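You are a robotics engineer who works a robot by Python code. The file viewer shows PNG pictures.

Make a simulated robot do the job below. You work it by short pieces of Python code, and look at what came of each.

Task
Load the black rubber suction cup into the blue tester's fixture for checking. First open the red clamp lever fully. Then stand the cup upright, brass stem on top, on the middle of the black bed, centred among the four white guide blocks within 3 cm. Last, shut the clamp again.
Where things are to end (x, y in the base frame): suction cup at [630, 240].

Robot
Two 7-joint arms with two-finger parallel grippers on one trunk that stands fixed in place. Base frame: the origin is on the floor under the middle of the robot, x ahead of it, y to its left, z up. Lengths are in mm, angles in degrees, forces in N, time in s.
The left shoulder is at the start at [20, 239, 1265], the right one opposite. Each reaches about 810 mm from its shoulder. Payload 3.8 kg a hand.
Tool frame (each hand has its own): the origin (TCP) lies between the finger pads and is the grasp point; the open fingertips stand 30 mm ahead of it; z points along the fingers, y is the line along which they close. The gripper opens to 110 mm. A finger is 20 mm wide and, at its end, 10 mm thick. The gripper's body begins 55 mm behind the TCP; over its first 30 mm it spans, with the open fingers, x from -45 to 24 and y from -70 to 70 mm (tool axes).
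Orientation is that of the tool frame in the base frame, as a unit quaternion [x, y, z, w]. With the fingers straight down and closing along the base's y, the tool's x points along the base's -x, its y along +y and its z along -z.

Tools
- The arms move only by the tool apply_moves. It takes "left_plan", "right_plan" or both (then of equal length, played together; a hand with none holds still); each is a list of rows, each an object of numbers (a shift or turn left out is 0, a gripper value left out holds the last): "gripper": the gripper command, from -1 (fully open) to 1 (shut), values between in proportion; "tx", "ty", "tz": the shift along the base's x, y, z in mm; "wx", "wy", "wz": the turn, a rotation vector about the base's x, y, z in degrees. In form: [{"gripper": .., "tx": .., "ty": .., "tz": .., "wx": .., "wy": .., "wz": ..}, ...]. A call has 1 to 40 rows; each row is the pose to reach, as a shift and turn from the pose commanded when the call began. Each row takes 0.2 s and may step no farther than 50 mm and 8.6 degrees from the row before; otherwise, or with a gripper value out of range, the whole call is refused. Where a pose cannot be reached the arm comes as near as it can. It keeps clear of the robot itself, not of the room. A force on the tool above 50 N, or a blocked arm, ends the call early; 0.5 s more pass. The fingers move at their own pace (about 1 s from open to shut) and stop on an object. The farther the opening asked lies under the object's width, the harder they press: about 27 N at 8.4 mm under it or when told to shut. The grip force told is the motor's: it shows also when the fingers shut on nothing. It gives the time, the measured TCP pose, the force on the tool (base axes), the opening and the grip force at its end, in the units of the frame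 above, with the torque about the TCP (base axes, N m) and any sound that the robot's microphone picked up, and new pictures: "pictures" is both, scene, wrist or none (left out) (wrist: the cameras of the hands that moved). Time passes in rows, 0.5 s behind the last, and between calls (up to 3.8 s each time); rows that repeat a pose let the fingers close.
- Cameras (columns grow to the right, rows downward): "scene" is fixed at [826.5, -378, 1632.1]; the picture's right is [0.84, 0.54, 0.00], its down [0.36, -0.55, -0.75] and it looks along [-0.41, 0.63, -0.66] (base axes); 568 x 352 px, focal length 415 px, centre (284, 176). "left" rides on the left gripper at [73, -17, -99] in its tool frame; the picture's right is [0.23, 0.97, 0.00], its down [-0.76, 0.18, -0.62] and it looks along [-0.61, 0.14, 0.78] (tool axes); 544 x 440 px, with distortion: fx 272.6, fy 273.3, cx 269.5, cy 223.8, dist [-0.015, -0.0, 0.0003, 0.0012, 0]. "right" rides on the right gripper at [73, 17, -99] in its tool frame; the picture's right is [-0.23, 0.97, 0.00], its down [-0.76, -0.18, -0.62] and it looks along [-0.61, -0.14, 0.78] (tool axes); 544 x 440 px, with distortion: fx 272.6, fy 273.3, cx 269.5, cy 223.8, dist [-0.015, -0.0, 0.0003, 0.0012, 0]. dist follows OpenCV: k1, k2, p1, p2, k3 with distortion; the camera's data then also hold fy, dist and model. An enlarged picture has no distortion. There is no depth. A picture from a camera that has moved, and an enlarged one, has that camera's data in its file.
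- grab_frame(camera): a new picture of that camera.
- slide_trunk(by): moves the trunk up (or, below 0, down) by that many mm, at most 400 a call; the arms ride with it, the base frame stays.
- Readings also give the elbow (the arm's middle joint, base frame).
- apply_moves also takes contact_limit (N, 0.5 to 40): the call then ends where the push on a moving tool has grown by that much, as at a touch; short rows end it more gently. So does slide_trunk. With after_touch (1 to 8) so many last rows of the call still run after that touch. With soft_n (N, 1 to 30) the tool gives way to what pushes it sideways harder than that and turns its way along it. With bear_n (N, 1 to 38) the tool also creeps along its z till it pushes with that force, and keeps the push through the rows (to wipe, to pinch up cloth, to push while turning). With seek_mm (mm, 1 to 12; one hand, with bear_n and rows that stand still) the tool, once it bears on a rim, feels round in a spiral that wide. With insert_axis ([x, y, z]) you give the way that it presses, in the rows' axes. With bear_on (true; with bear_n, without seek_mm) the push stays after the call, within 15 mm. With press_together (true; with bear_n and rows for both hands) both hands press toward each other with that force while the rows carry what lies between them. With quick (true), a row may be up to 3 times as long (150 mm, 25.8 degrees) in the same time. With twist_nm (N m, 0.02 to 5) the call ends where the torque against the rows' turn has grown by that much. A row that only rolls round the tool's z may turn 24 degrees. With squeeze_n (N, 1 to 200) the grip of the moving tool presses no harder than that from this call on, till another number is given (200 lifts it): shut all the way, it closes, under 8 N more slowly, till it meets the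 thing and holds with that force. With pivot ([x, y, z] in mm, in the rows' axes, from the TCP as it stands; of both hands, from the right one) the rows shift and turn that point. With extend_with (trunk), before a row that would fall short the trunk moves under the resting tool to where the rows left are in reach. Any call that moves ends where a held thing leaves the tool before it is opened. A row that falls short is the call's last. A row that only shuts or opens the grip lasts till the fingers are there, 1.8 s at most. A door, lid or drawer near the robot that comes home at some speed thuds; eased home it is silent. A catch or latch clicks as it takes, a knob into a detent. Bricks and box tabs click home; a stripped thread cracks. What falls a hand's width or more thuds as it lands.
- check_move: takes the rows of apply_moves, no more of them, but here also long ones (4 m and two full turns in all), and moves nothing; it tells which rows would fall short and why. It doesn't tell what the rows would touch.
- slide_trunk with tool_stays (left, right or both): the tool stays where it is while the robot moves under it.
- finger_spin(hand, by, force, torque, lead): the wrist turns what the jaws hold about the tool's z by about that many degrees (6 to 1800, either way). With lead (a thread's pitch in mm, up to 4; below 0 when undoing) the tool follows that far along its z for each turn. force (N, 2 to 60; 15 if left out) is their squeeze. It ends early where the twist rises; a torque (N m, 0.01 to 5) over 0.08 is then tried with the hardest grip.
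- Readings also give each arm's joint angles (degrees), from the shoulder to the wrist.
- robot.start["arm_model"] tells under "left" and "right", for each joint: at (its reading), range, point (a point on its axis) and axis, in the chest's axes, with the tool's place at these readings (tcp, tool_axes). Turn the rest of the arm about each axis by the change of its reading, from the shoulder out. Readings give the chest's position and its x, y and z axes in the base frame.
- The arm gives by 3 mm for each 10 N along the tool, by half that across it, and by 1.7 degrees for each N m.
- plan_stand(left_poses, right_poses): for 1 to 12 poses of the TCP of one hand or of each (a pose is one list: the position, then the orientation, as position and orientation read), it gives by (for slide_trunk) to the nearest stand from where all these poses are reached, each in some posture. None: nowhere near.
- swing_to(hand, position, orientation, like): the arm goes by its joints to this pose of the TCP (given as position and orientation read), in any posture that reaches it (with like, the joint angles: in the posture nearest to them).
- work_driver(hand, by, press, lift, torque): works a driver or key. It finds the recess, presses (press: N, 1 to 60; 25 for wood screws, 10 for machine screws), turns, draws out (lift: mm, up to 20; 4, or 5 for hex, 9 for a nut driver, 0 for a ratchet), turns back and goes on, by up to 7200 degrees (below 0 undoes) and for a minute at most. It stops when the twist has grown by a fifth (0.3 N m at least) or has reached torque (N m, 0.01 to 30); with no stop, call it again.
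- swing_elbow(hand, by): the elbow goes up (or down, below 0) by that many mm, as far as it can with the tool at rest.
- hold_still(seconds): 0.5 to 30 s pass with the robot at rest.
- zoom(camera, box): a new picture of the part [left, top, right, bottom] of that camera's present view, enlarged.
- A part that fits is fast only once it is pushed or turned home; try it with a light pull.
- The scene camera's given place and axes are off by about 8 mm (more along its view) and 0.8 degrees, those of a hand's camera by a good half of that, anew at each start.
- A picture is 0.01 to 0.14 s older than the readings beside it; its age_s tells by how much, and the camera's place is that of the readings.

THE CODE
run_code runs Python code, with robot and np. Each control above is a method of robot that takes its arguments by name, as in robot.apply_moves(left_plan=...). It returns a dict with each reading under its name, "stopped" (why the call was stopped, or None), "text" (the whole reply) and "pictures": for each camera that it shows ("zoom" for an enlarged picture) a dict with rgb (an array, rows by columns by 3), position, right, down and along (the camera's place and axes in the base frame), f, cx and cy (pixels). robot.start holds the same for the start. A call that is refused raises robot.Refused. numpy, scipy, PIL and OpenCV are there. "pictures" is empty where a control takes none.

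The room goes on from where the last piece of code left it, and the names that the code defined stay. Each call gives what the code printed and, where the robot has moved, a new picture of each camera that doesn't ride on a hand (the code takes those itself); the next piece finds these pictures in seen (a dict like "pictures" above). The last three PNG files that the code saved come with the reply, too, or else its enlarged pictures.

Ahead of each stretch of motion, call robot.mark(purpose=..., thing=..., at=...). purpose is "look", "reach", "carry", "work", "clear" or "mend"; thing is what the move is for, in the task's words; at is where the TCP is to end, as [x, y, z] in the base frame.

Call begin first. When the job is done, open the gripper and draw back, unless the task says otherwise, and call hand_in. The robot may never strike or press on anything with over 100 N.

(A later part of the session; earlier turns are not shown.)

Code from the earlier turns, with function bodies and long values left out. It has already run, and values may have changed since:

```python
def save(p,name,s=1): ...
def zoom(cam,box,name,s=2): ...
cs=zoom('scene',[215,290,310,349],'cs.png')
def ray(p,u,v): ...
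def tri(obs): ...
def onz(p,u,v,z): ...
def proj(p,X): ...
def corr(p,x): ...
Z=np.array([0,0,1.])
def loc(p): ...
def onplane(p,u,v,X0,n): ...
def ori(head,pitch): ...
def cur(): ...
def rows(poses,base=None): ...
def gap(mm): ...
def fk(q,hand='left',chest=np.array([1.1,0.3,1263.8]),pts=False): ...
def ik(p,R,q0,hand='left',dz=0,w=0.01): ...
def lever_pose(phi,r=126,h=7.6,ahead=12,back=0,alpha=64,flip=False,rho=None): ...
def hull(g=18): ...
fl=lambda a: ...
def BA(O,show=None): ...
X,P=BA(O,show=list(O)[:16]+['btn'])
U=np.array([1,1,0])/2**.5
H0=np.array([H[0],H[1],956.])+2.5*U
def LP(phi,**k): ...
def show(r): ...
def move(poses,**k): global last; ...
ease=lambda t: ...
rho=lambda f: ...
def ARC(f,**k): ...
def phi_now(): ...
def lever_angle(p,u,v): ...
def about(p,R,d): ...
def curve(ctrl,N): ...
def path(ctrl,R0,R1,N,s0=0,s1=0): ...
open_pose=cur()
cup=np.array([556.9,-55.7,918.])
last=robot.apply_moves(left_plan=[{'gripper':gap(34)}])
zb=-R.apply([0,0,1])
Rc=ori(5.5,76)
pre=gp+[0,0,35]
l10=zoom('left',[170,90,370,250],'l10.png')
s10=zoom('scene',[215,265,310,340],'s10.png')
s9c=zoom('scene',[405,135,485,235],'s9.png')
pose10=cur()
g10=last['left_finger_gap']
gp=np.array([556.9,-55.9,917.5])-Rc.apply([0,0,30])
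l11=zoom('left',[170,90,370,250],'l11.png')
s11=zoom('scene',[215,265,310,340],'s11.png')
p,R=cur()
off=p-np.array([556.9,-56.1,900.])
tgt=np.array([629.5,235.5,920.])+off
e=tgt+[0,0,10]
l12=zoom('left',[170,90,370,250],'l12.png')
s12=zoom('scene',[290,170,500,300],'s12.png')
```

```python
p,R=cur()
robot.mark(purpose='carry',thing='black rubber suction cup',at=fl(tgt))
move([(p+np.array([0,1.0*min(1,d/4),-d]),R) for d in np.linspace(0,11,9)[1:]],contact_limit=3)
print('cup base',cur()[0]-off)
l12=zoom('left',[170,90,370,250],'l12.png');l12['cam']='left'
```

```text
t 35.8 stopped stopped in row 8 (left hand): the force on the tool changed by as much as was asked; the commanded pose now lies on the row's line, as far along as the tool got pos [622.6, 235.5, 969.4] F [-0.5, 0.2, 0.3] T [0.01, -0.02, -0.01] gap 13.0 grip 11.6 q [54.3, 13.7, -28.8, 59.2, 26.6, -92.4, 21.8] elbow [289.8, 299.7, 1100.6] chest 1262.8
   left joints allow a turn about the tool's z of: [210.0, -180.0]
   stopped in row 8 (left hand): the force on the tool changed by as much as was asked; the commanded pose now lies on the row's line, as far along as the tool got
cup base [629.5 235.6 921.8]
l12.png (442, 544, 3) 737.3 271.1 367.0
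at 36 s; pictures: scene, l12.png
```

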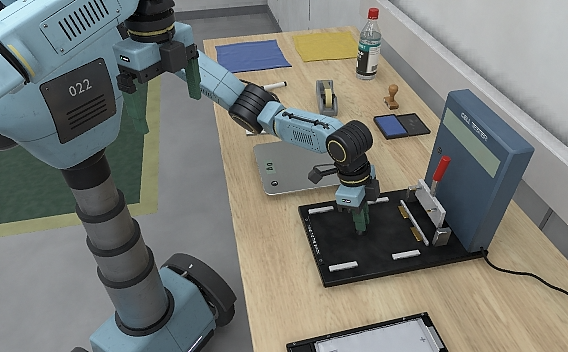

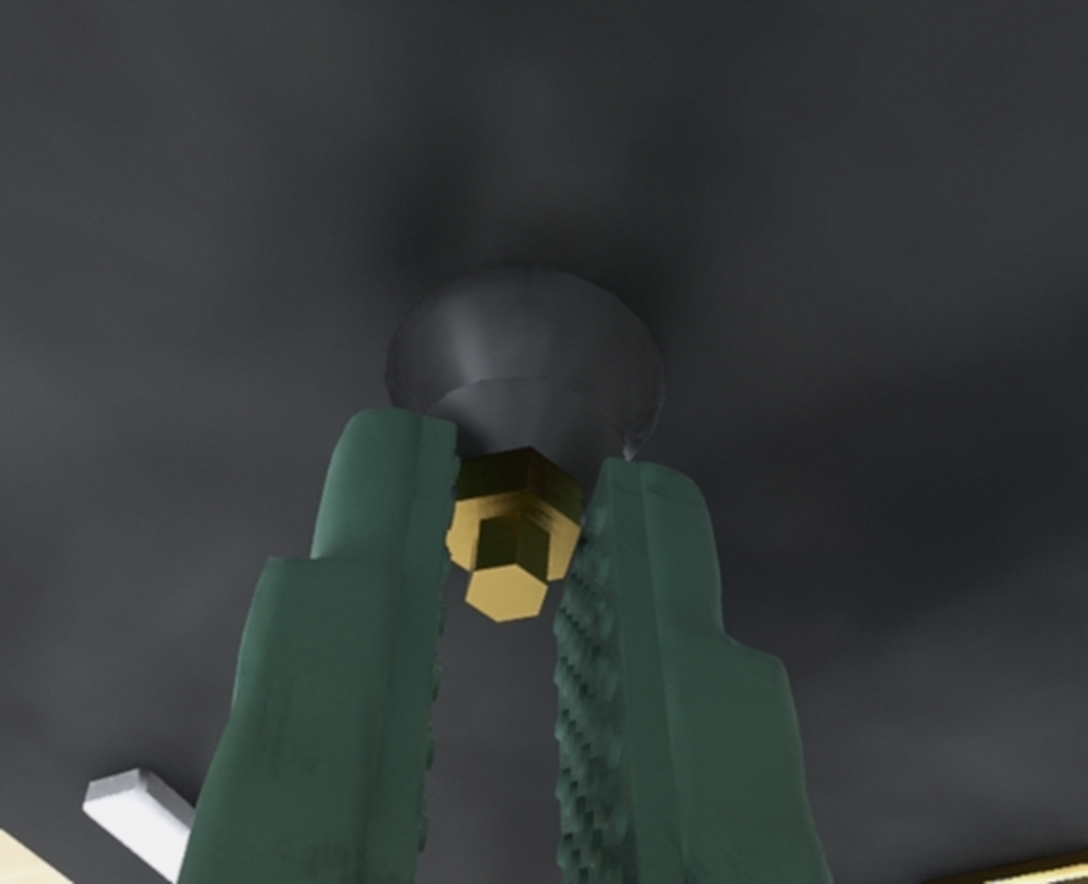

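```python
def boxes(g):
    return {'f+':([-10,g/2,0],[10,g/2+11,30]),'f-':([-10,-g/2-11,0],[10,-g/2,30]),'F+':([-11,g/2,-55],[11,g/2+18,5]),'F-':([-11,-g/2-18,-55],[11,-g/2,5]),
            'body':([-48,-70,-125],[26,70,-55]),'cam':([55,-38,-135],[105,5,-85])}
def clear(pose,g,pts,rad):
    L=pose[1].inv().apply(pts-pose[0]);o={}
    for k,(a,b) in boxes(g).items(): o[k]=(np.linalg.norm(np.maximum(0,np.maximum(a-L,L-b)),axis=1)-rad).min()
    k=min(o,key=o.get);return k,round(float(o[k]),1)
def handle_pts(phi):
    f=np.radians(phi);e=-U*np.cos(f)+Z*np.sin(f);n=U*np.sin(f)+Z*np.cos(f)
    return np.array([H0+r*e+(3+max(0,r-95)*.18)*n for r in np.linspace(40,150,23)])
cp=np.array([[629.5,235.6,921.5+z] for z in (0,11,20,27)]);crad=np.array([15,11,8,5.5])
g,Rg=ARC(87.6);zb=-Rg.apply([0,0,1]);p,R=cur()
def to_lever(p,R): return path([p,p+[0,0,45],p+[5,25,130],g+zb*95,g+zb*55,g+zb*30,g],R,Rg,18,s0=25,s1=55)
for q in to_lever(p,R): print(q[0],clear(q,36,handle_pts(87.4),9),clear(q,36,cp,crad))
for f in (10,5,0,-2): print(f,clear(ARC(f),18,cp,crad),clear(ARC(f),32,cp,crad))
for b in (10,20,40): print(b,clear(ARC(0,back=b),32,cp,crad))
print(g-open_pose[0])
print(robot.check_move(left_plan=rows(to_lever(p,R)+[ARC(f) for f in range(80,-1,-10)]))['text'])
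```

```text
[622.6 235.5 972. ] ('body', 87.0) ('f-', 9.0)
[622.6 235.7 979.4] ('body', 86.6) ('f-', 11.1)
[622.8 236.4 991. ] ('body', 86.1) ('f-', 15.3)
[ 623.2  238.2 1006.1] ('body', 90.1) ('f-', 25.1)
[ 623.9  241.6 1023.9] ('body', 95.8) ('f-', 40.0)
[ 625.3  246.9 1043.8] ('body', 101.5) ('f-', 58.7)
[ 627.3  254.8 1064.6] ('f+', 98.6) ('f-', 80.0)
[ 630.4  265.6 1085.3] ('f+', 90.2) ('f-', 102.3)
[ 635.1  279.8 1104.3] ('f+', 81.8) ('f-', 124.5)
[ 641.7  296.9 1120.1] ('f+', 71.8) ('f-', 146.0)
[ 651.6  315.4 1130.5] ('f+', 59.4) ('f-', 165.3)
[ 667.9  329.8 1130.4] ('f+', 43.1) ('cam', 167.5)
[ 685.3  334.6 1120.7] ('f-', 25.4) ('cam', 142.3)
[ 700.4  337.5 1110.9] ('f-', 13.0) ('cam', 128.5)
[ 713.   339.9 1102.8] ('f-', 8.7) ('cam', 118.0)
[ 722.6  341.7 1096.6] ('f-', 8.7) ('cam', 110.6)
[ 728.7  342.9 1092.6] ('f-', 8.7) ('cam', 106.3)
[ 730.9  343.3 1091.2] ('f-', 8.7) ('cam', 104.9)
10 ('f-', 16.7) ('f-', 12.4)
5 ('f-', 11.6) ('f-', 9.4)
0 ('f-', 8.5) ('f-', 7.1)
-2 ('f-', 7.6) ('f-', 5.9)
10 ('f-', 9.3)
20 ('f-', 11.7)
40 ('f-', 25.1)
[-1.6 -0.9 -2.2]
every row is in reach
at 36 s; pictures: scene
```

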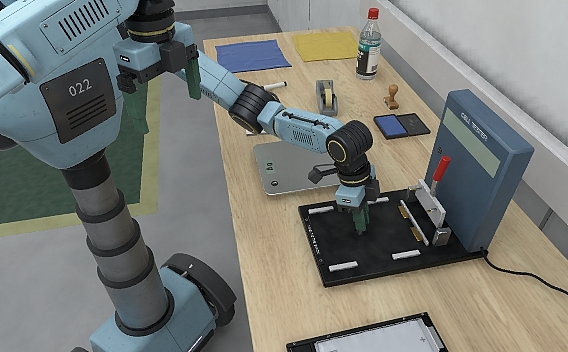

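```python
def ARC2(f,**k): return ARC(f,r=122,h=7.9,**k)
robot.mark(purpose='clear',thing='black rubber suction cup',at=fl(cur()[0]))
last=robot.apply_moves(left_plan=[{'gripper':gap(36)}]);show(last)
g,Rg=ARC2(87.6);zb=-Rg.apply([0,0,1])
if last['left_finger_gap']>30:
    robot.mark(purpose='reach',thing='red clamp lever',at=fl(g))
    move(to_lever(*cur()))
print(cur()[0]-g)
l13=zoom('left',[120,60,420,300],'l13.png');l13['cam']='left'
s13=zoom('scene',[290,130,500,300],'s13.png');s13['cam']='scene'
```

```text
t 36.4 stopped None pos [623.0, 235.8, 969.4] F [0.5, 0.3, 0.2] T [0.03, 0.0, -0.04] gap 36.2 grip 0.1 q [54.3, 13.7, -28.8, 59.1, 26.6, -92.3, 21.7] elbow [289.8, 299.7, 1100.6] chest 1262.8
   left joints allow a turn about the tool's z of: [210.0, -180.0]
t 40.5 stopped None pos [730.6, 341.8, 1086.0] F [0.3, 0.0, -0.4] T [0.02, 0.05, -0.01] gap 36.2 grip 0.1 q [54.8, 20.7, -22.2, 61.7, 12.3, -55.6, 27.0] elbow [286.4, 343.8, 1108.6] chest 1262.8
   left joints allow a turn about the tool's z of: [270.0, -260.0]
[ 0.3 -0.9  0.8]
l13.png (442, 544, 3) 489.1 271.8 300.5
s13.png (352, 568, 3) 859.7 54.2 95.2
at 40 s; pictures: scene, l13.png, s13.png
```

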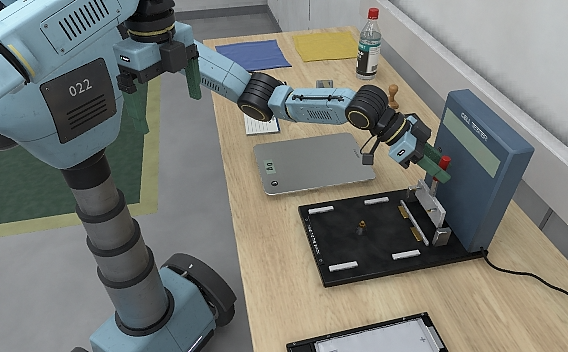

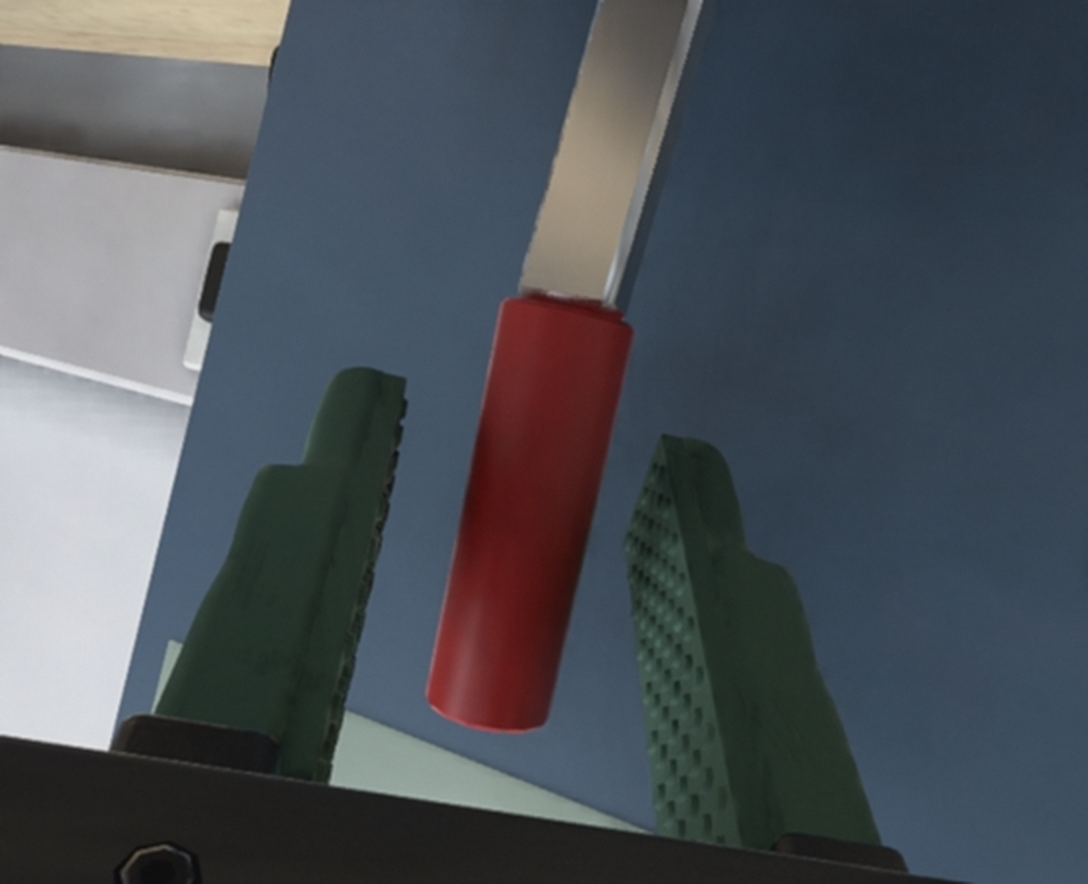

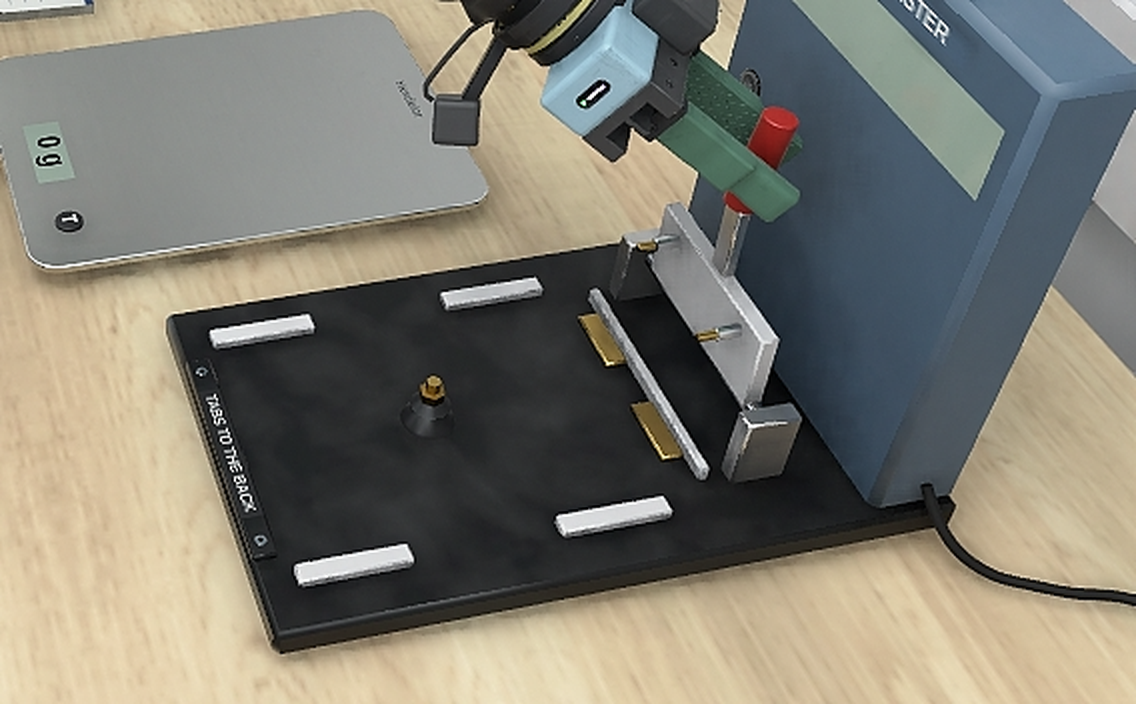

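```python
base=cur()
def CL(f,**k): return LP(f,rho=42+(rho(87.6)-42)*ease(np.clip(f/87.6,0,1)),r=122,h=7.9,**k)
fs=np.r_[np.linspace(87.6,7,29)[1:],np.linspace(7,-3.5,13)[1:]]
ps=[CL(f) for f in fs]
ck=robot.check_move(left_plan=rows(ps,base))['text'];print(ck,min(clear(q,18,cp,crad)[1] for q in ps))
if ck.startswith('every'):
    robot.mark(purpose='work',thing='red clamp lever',at=fl(CL(0)[0]))
    last=robot.apply_moves(left_plan=[{'gripper':1}],squeeze_n=14);show(last)
    last=robot.apply_moves(left_plan=rows(ps,base),contact_limit=13);show(last);phi_now()
l14=zoom('left',[120,60,420,300],'l14.png');l14['cam']='left'
s14=zoom('scene',[320,150,480,260],'s14.png');s14['cam']='scene'
```

```text
every row is in reach 12.0
t 41.6 stopped None pos [730.4, 342.8, 1086.5] F [-1.9, 1.0, 0.1] T [0.0, -0.04, -0.04] gap 17.9 grip 13.3 q [54.8, 20.7, -22.2, 61.6, 12.3, -55.5, 27.0] elbow [286.4, 343.8, 1108.6] chest 1262.8
   left joints allow a turn about the tool's z of: [270.0, -260.0]
t 51.2 stopped stopped in row 40 (left hand): the force on the tool changed by as much as was asked; the commanded pose now lies on the row's line, as far along as the tool got pos [644.2, 260.3, 973.7] F [-2.7, -2.1, 0.3] T [-0.04, 0.19, 0.25] gap 18.3 grip 15.2 q [95.7, 36.1, -130.6, 76.6, -120.5, 18.3, 131.7] elbow [293.2, 412.1, 1272.8] chest 1264.4
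   left joints allow a turn about the tool's z of: [330.0, -120.0]
   heard: click
   stopped in row 40 (left hand): the force on the tool changed by as much as was asked; the commanded pose now lies on the row's line, as far along as the tool got
phi -0.1 r 121.2 v 1.0 F tang/rad/side [0.1 3.4 0.4]
l14.png (442, 544, 3) 489.1 271.8 300.5
s14.png (352, 568, 3) 1328.6 -87.2 83.2
at 51 s; pictures: scene, l14.png, s14.png
```

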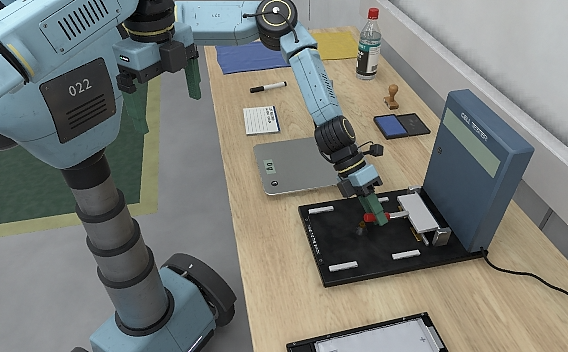

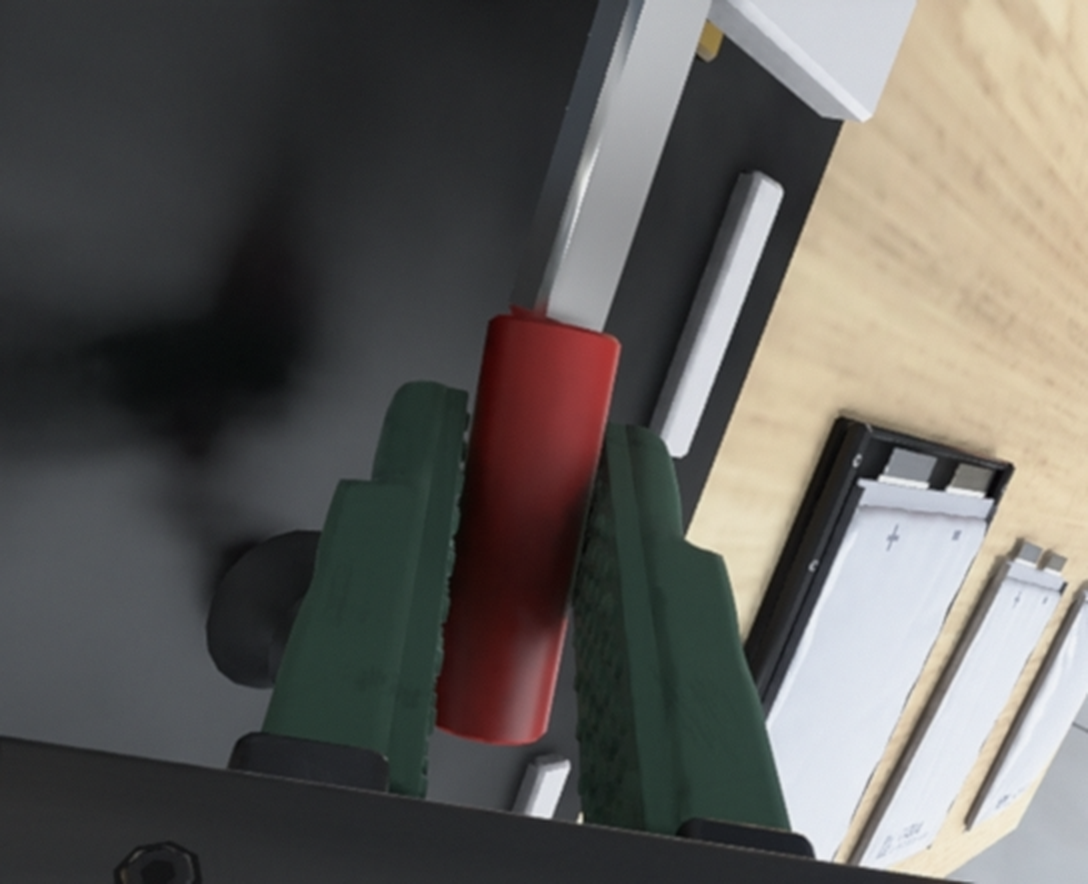

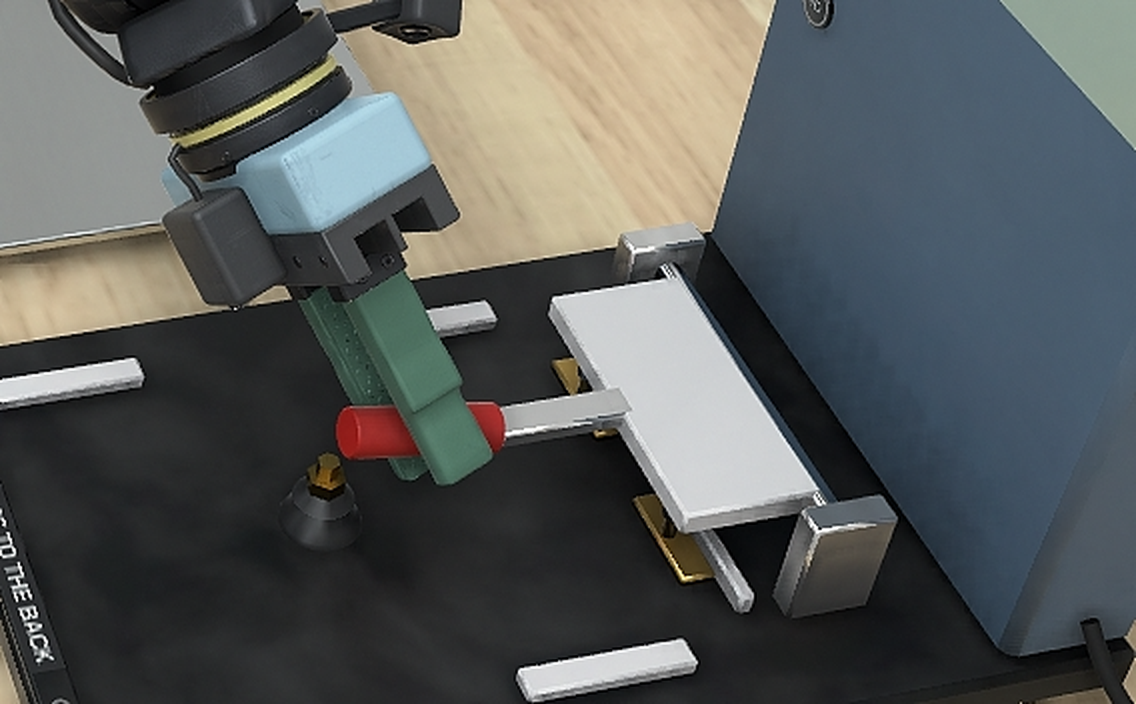

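```python
p,R=cur();zb=-R.apply([0,0,1]);e=p+zb*130+[0,0,20]
ck=robot.check_move(left_plan=rows([(e,R)]))['text'];print(ck)
robot.mark(purpose='clear',thing='red clamp lever',at=fl(e))
last=robot.apply_moves(left_plan=[{'gripper':gap(32)}]);show(last)
if last['left_finger_gap']>27 and ck.startswith('every'):
    p,R=cur()
    move([q+((-1,) if np.linalg.norm(q[0]-p)>80 else ()) for q in path([p,p+zb*50,p+zb*90,e],R,R,9)])
s15=zoom('scene',[320,150,480,260],'s15.png');s15['cam']='scene'
l15=zoom('left',[170,60,370,240],'l15.png');l15['cam']='left'
for c in (s15,l15): print(proj(corr(c,X),[629.5,235.6,951.5]),proj(corr(c,X),P['tip']))
```

```text
every row is in reach
t 51.9 stopped None pos [644.6, 260.6, 973.2] F [-0.5, -0.2, 0.2] T [0.02, 0.01, -0.04] gap 32.3 grip 0.1 q [95.3, 36.4, -130.1, 76.7, -121.7, 18.2, 131.8] elbow [293.3, 413.2, 1270.6] chest 1264.4
   left joints allow a turn about the tool's z of: [330.0, -120.0]
t 54.0 stopped None pos [555.6, 283.4, 1085.8] F [-0.8, -0.2, 0.0] T [0.0, 0.01, 0.02] gap 110.1 grip 0.0 q [109.1, 57.9, -122.1, 106.7, -119.4, 37.7, 124.3] elbow [204.9, 499.7, 1313.1] chest 1264.2
   left joints allow a turn about the tool's z of: [310.0, -50.0]
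s15.png (352, 568, 3) 1328.6 -87.2 83.2
l15.png (442, 544, 3) 664.9 271.3 402.1
[330.9 465.1] [348.1 432.1]
[360.9 422.1] [428.2 427.9]
at 54 s; pictures: scene, s15.png, l15.png
```

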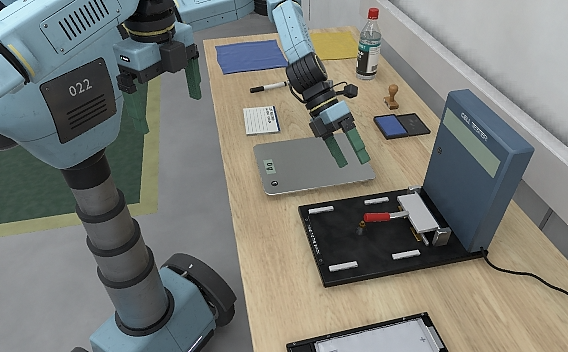

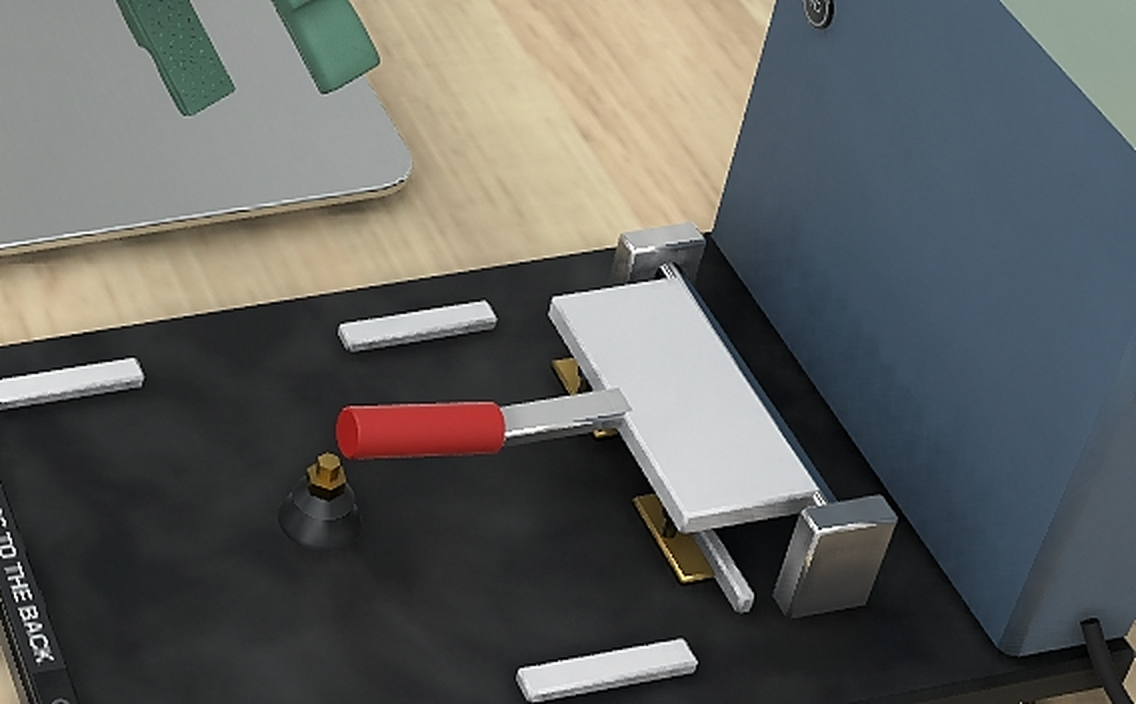

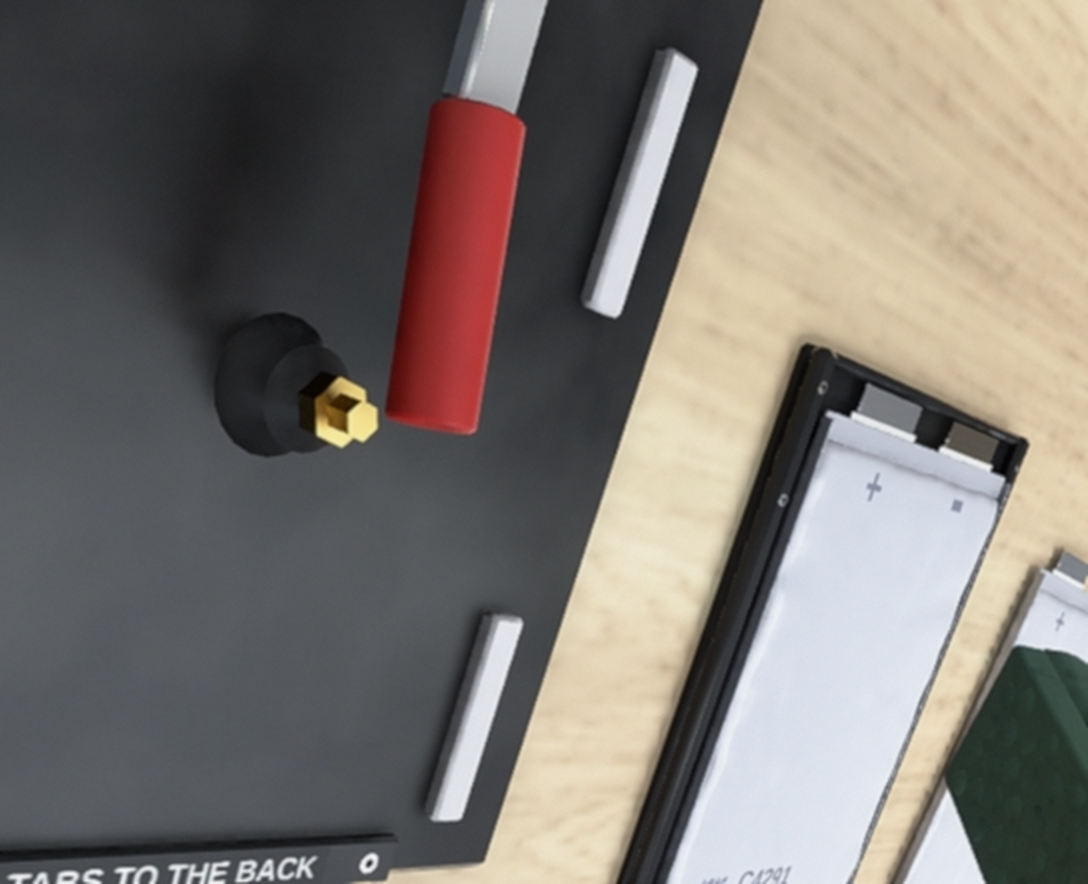

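Request:
hand_in()

```text
Handed in.
```

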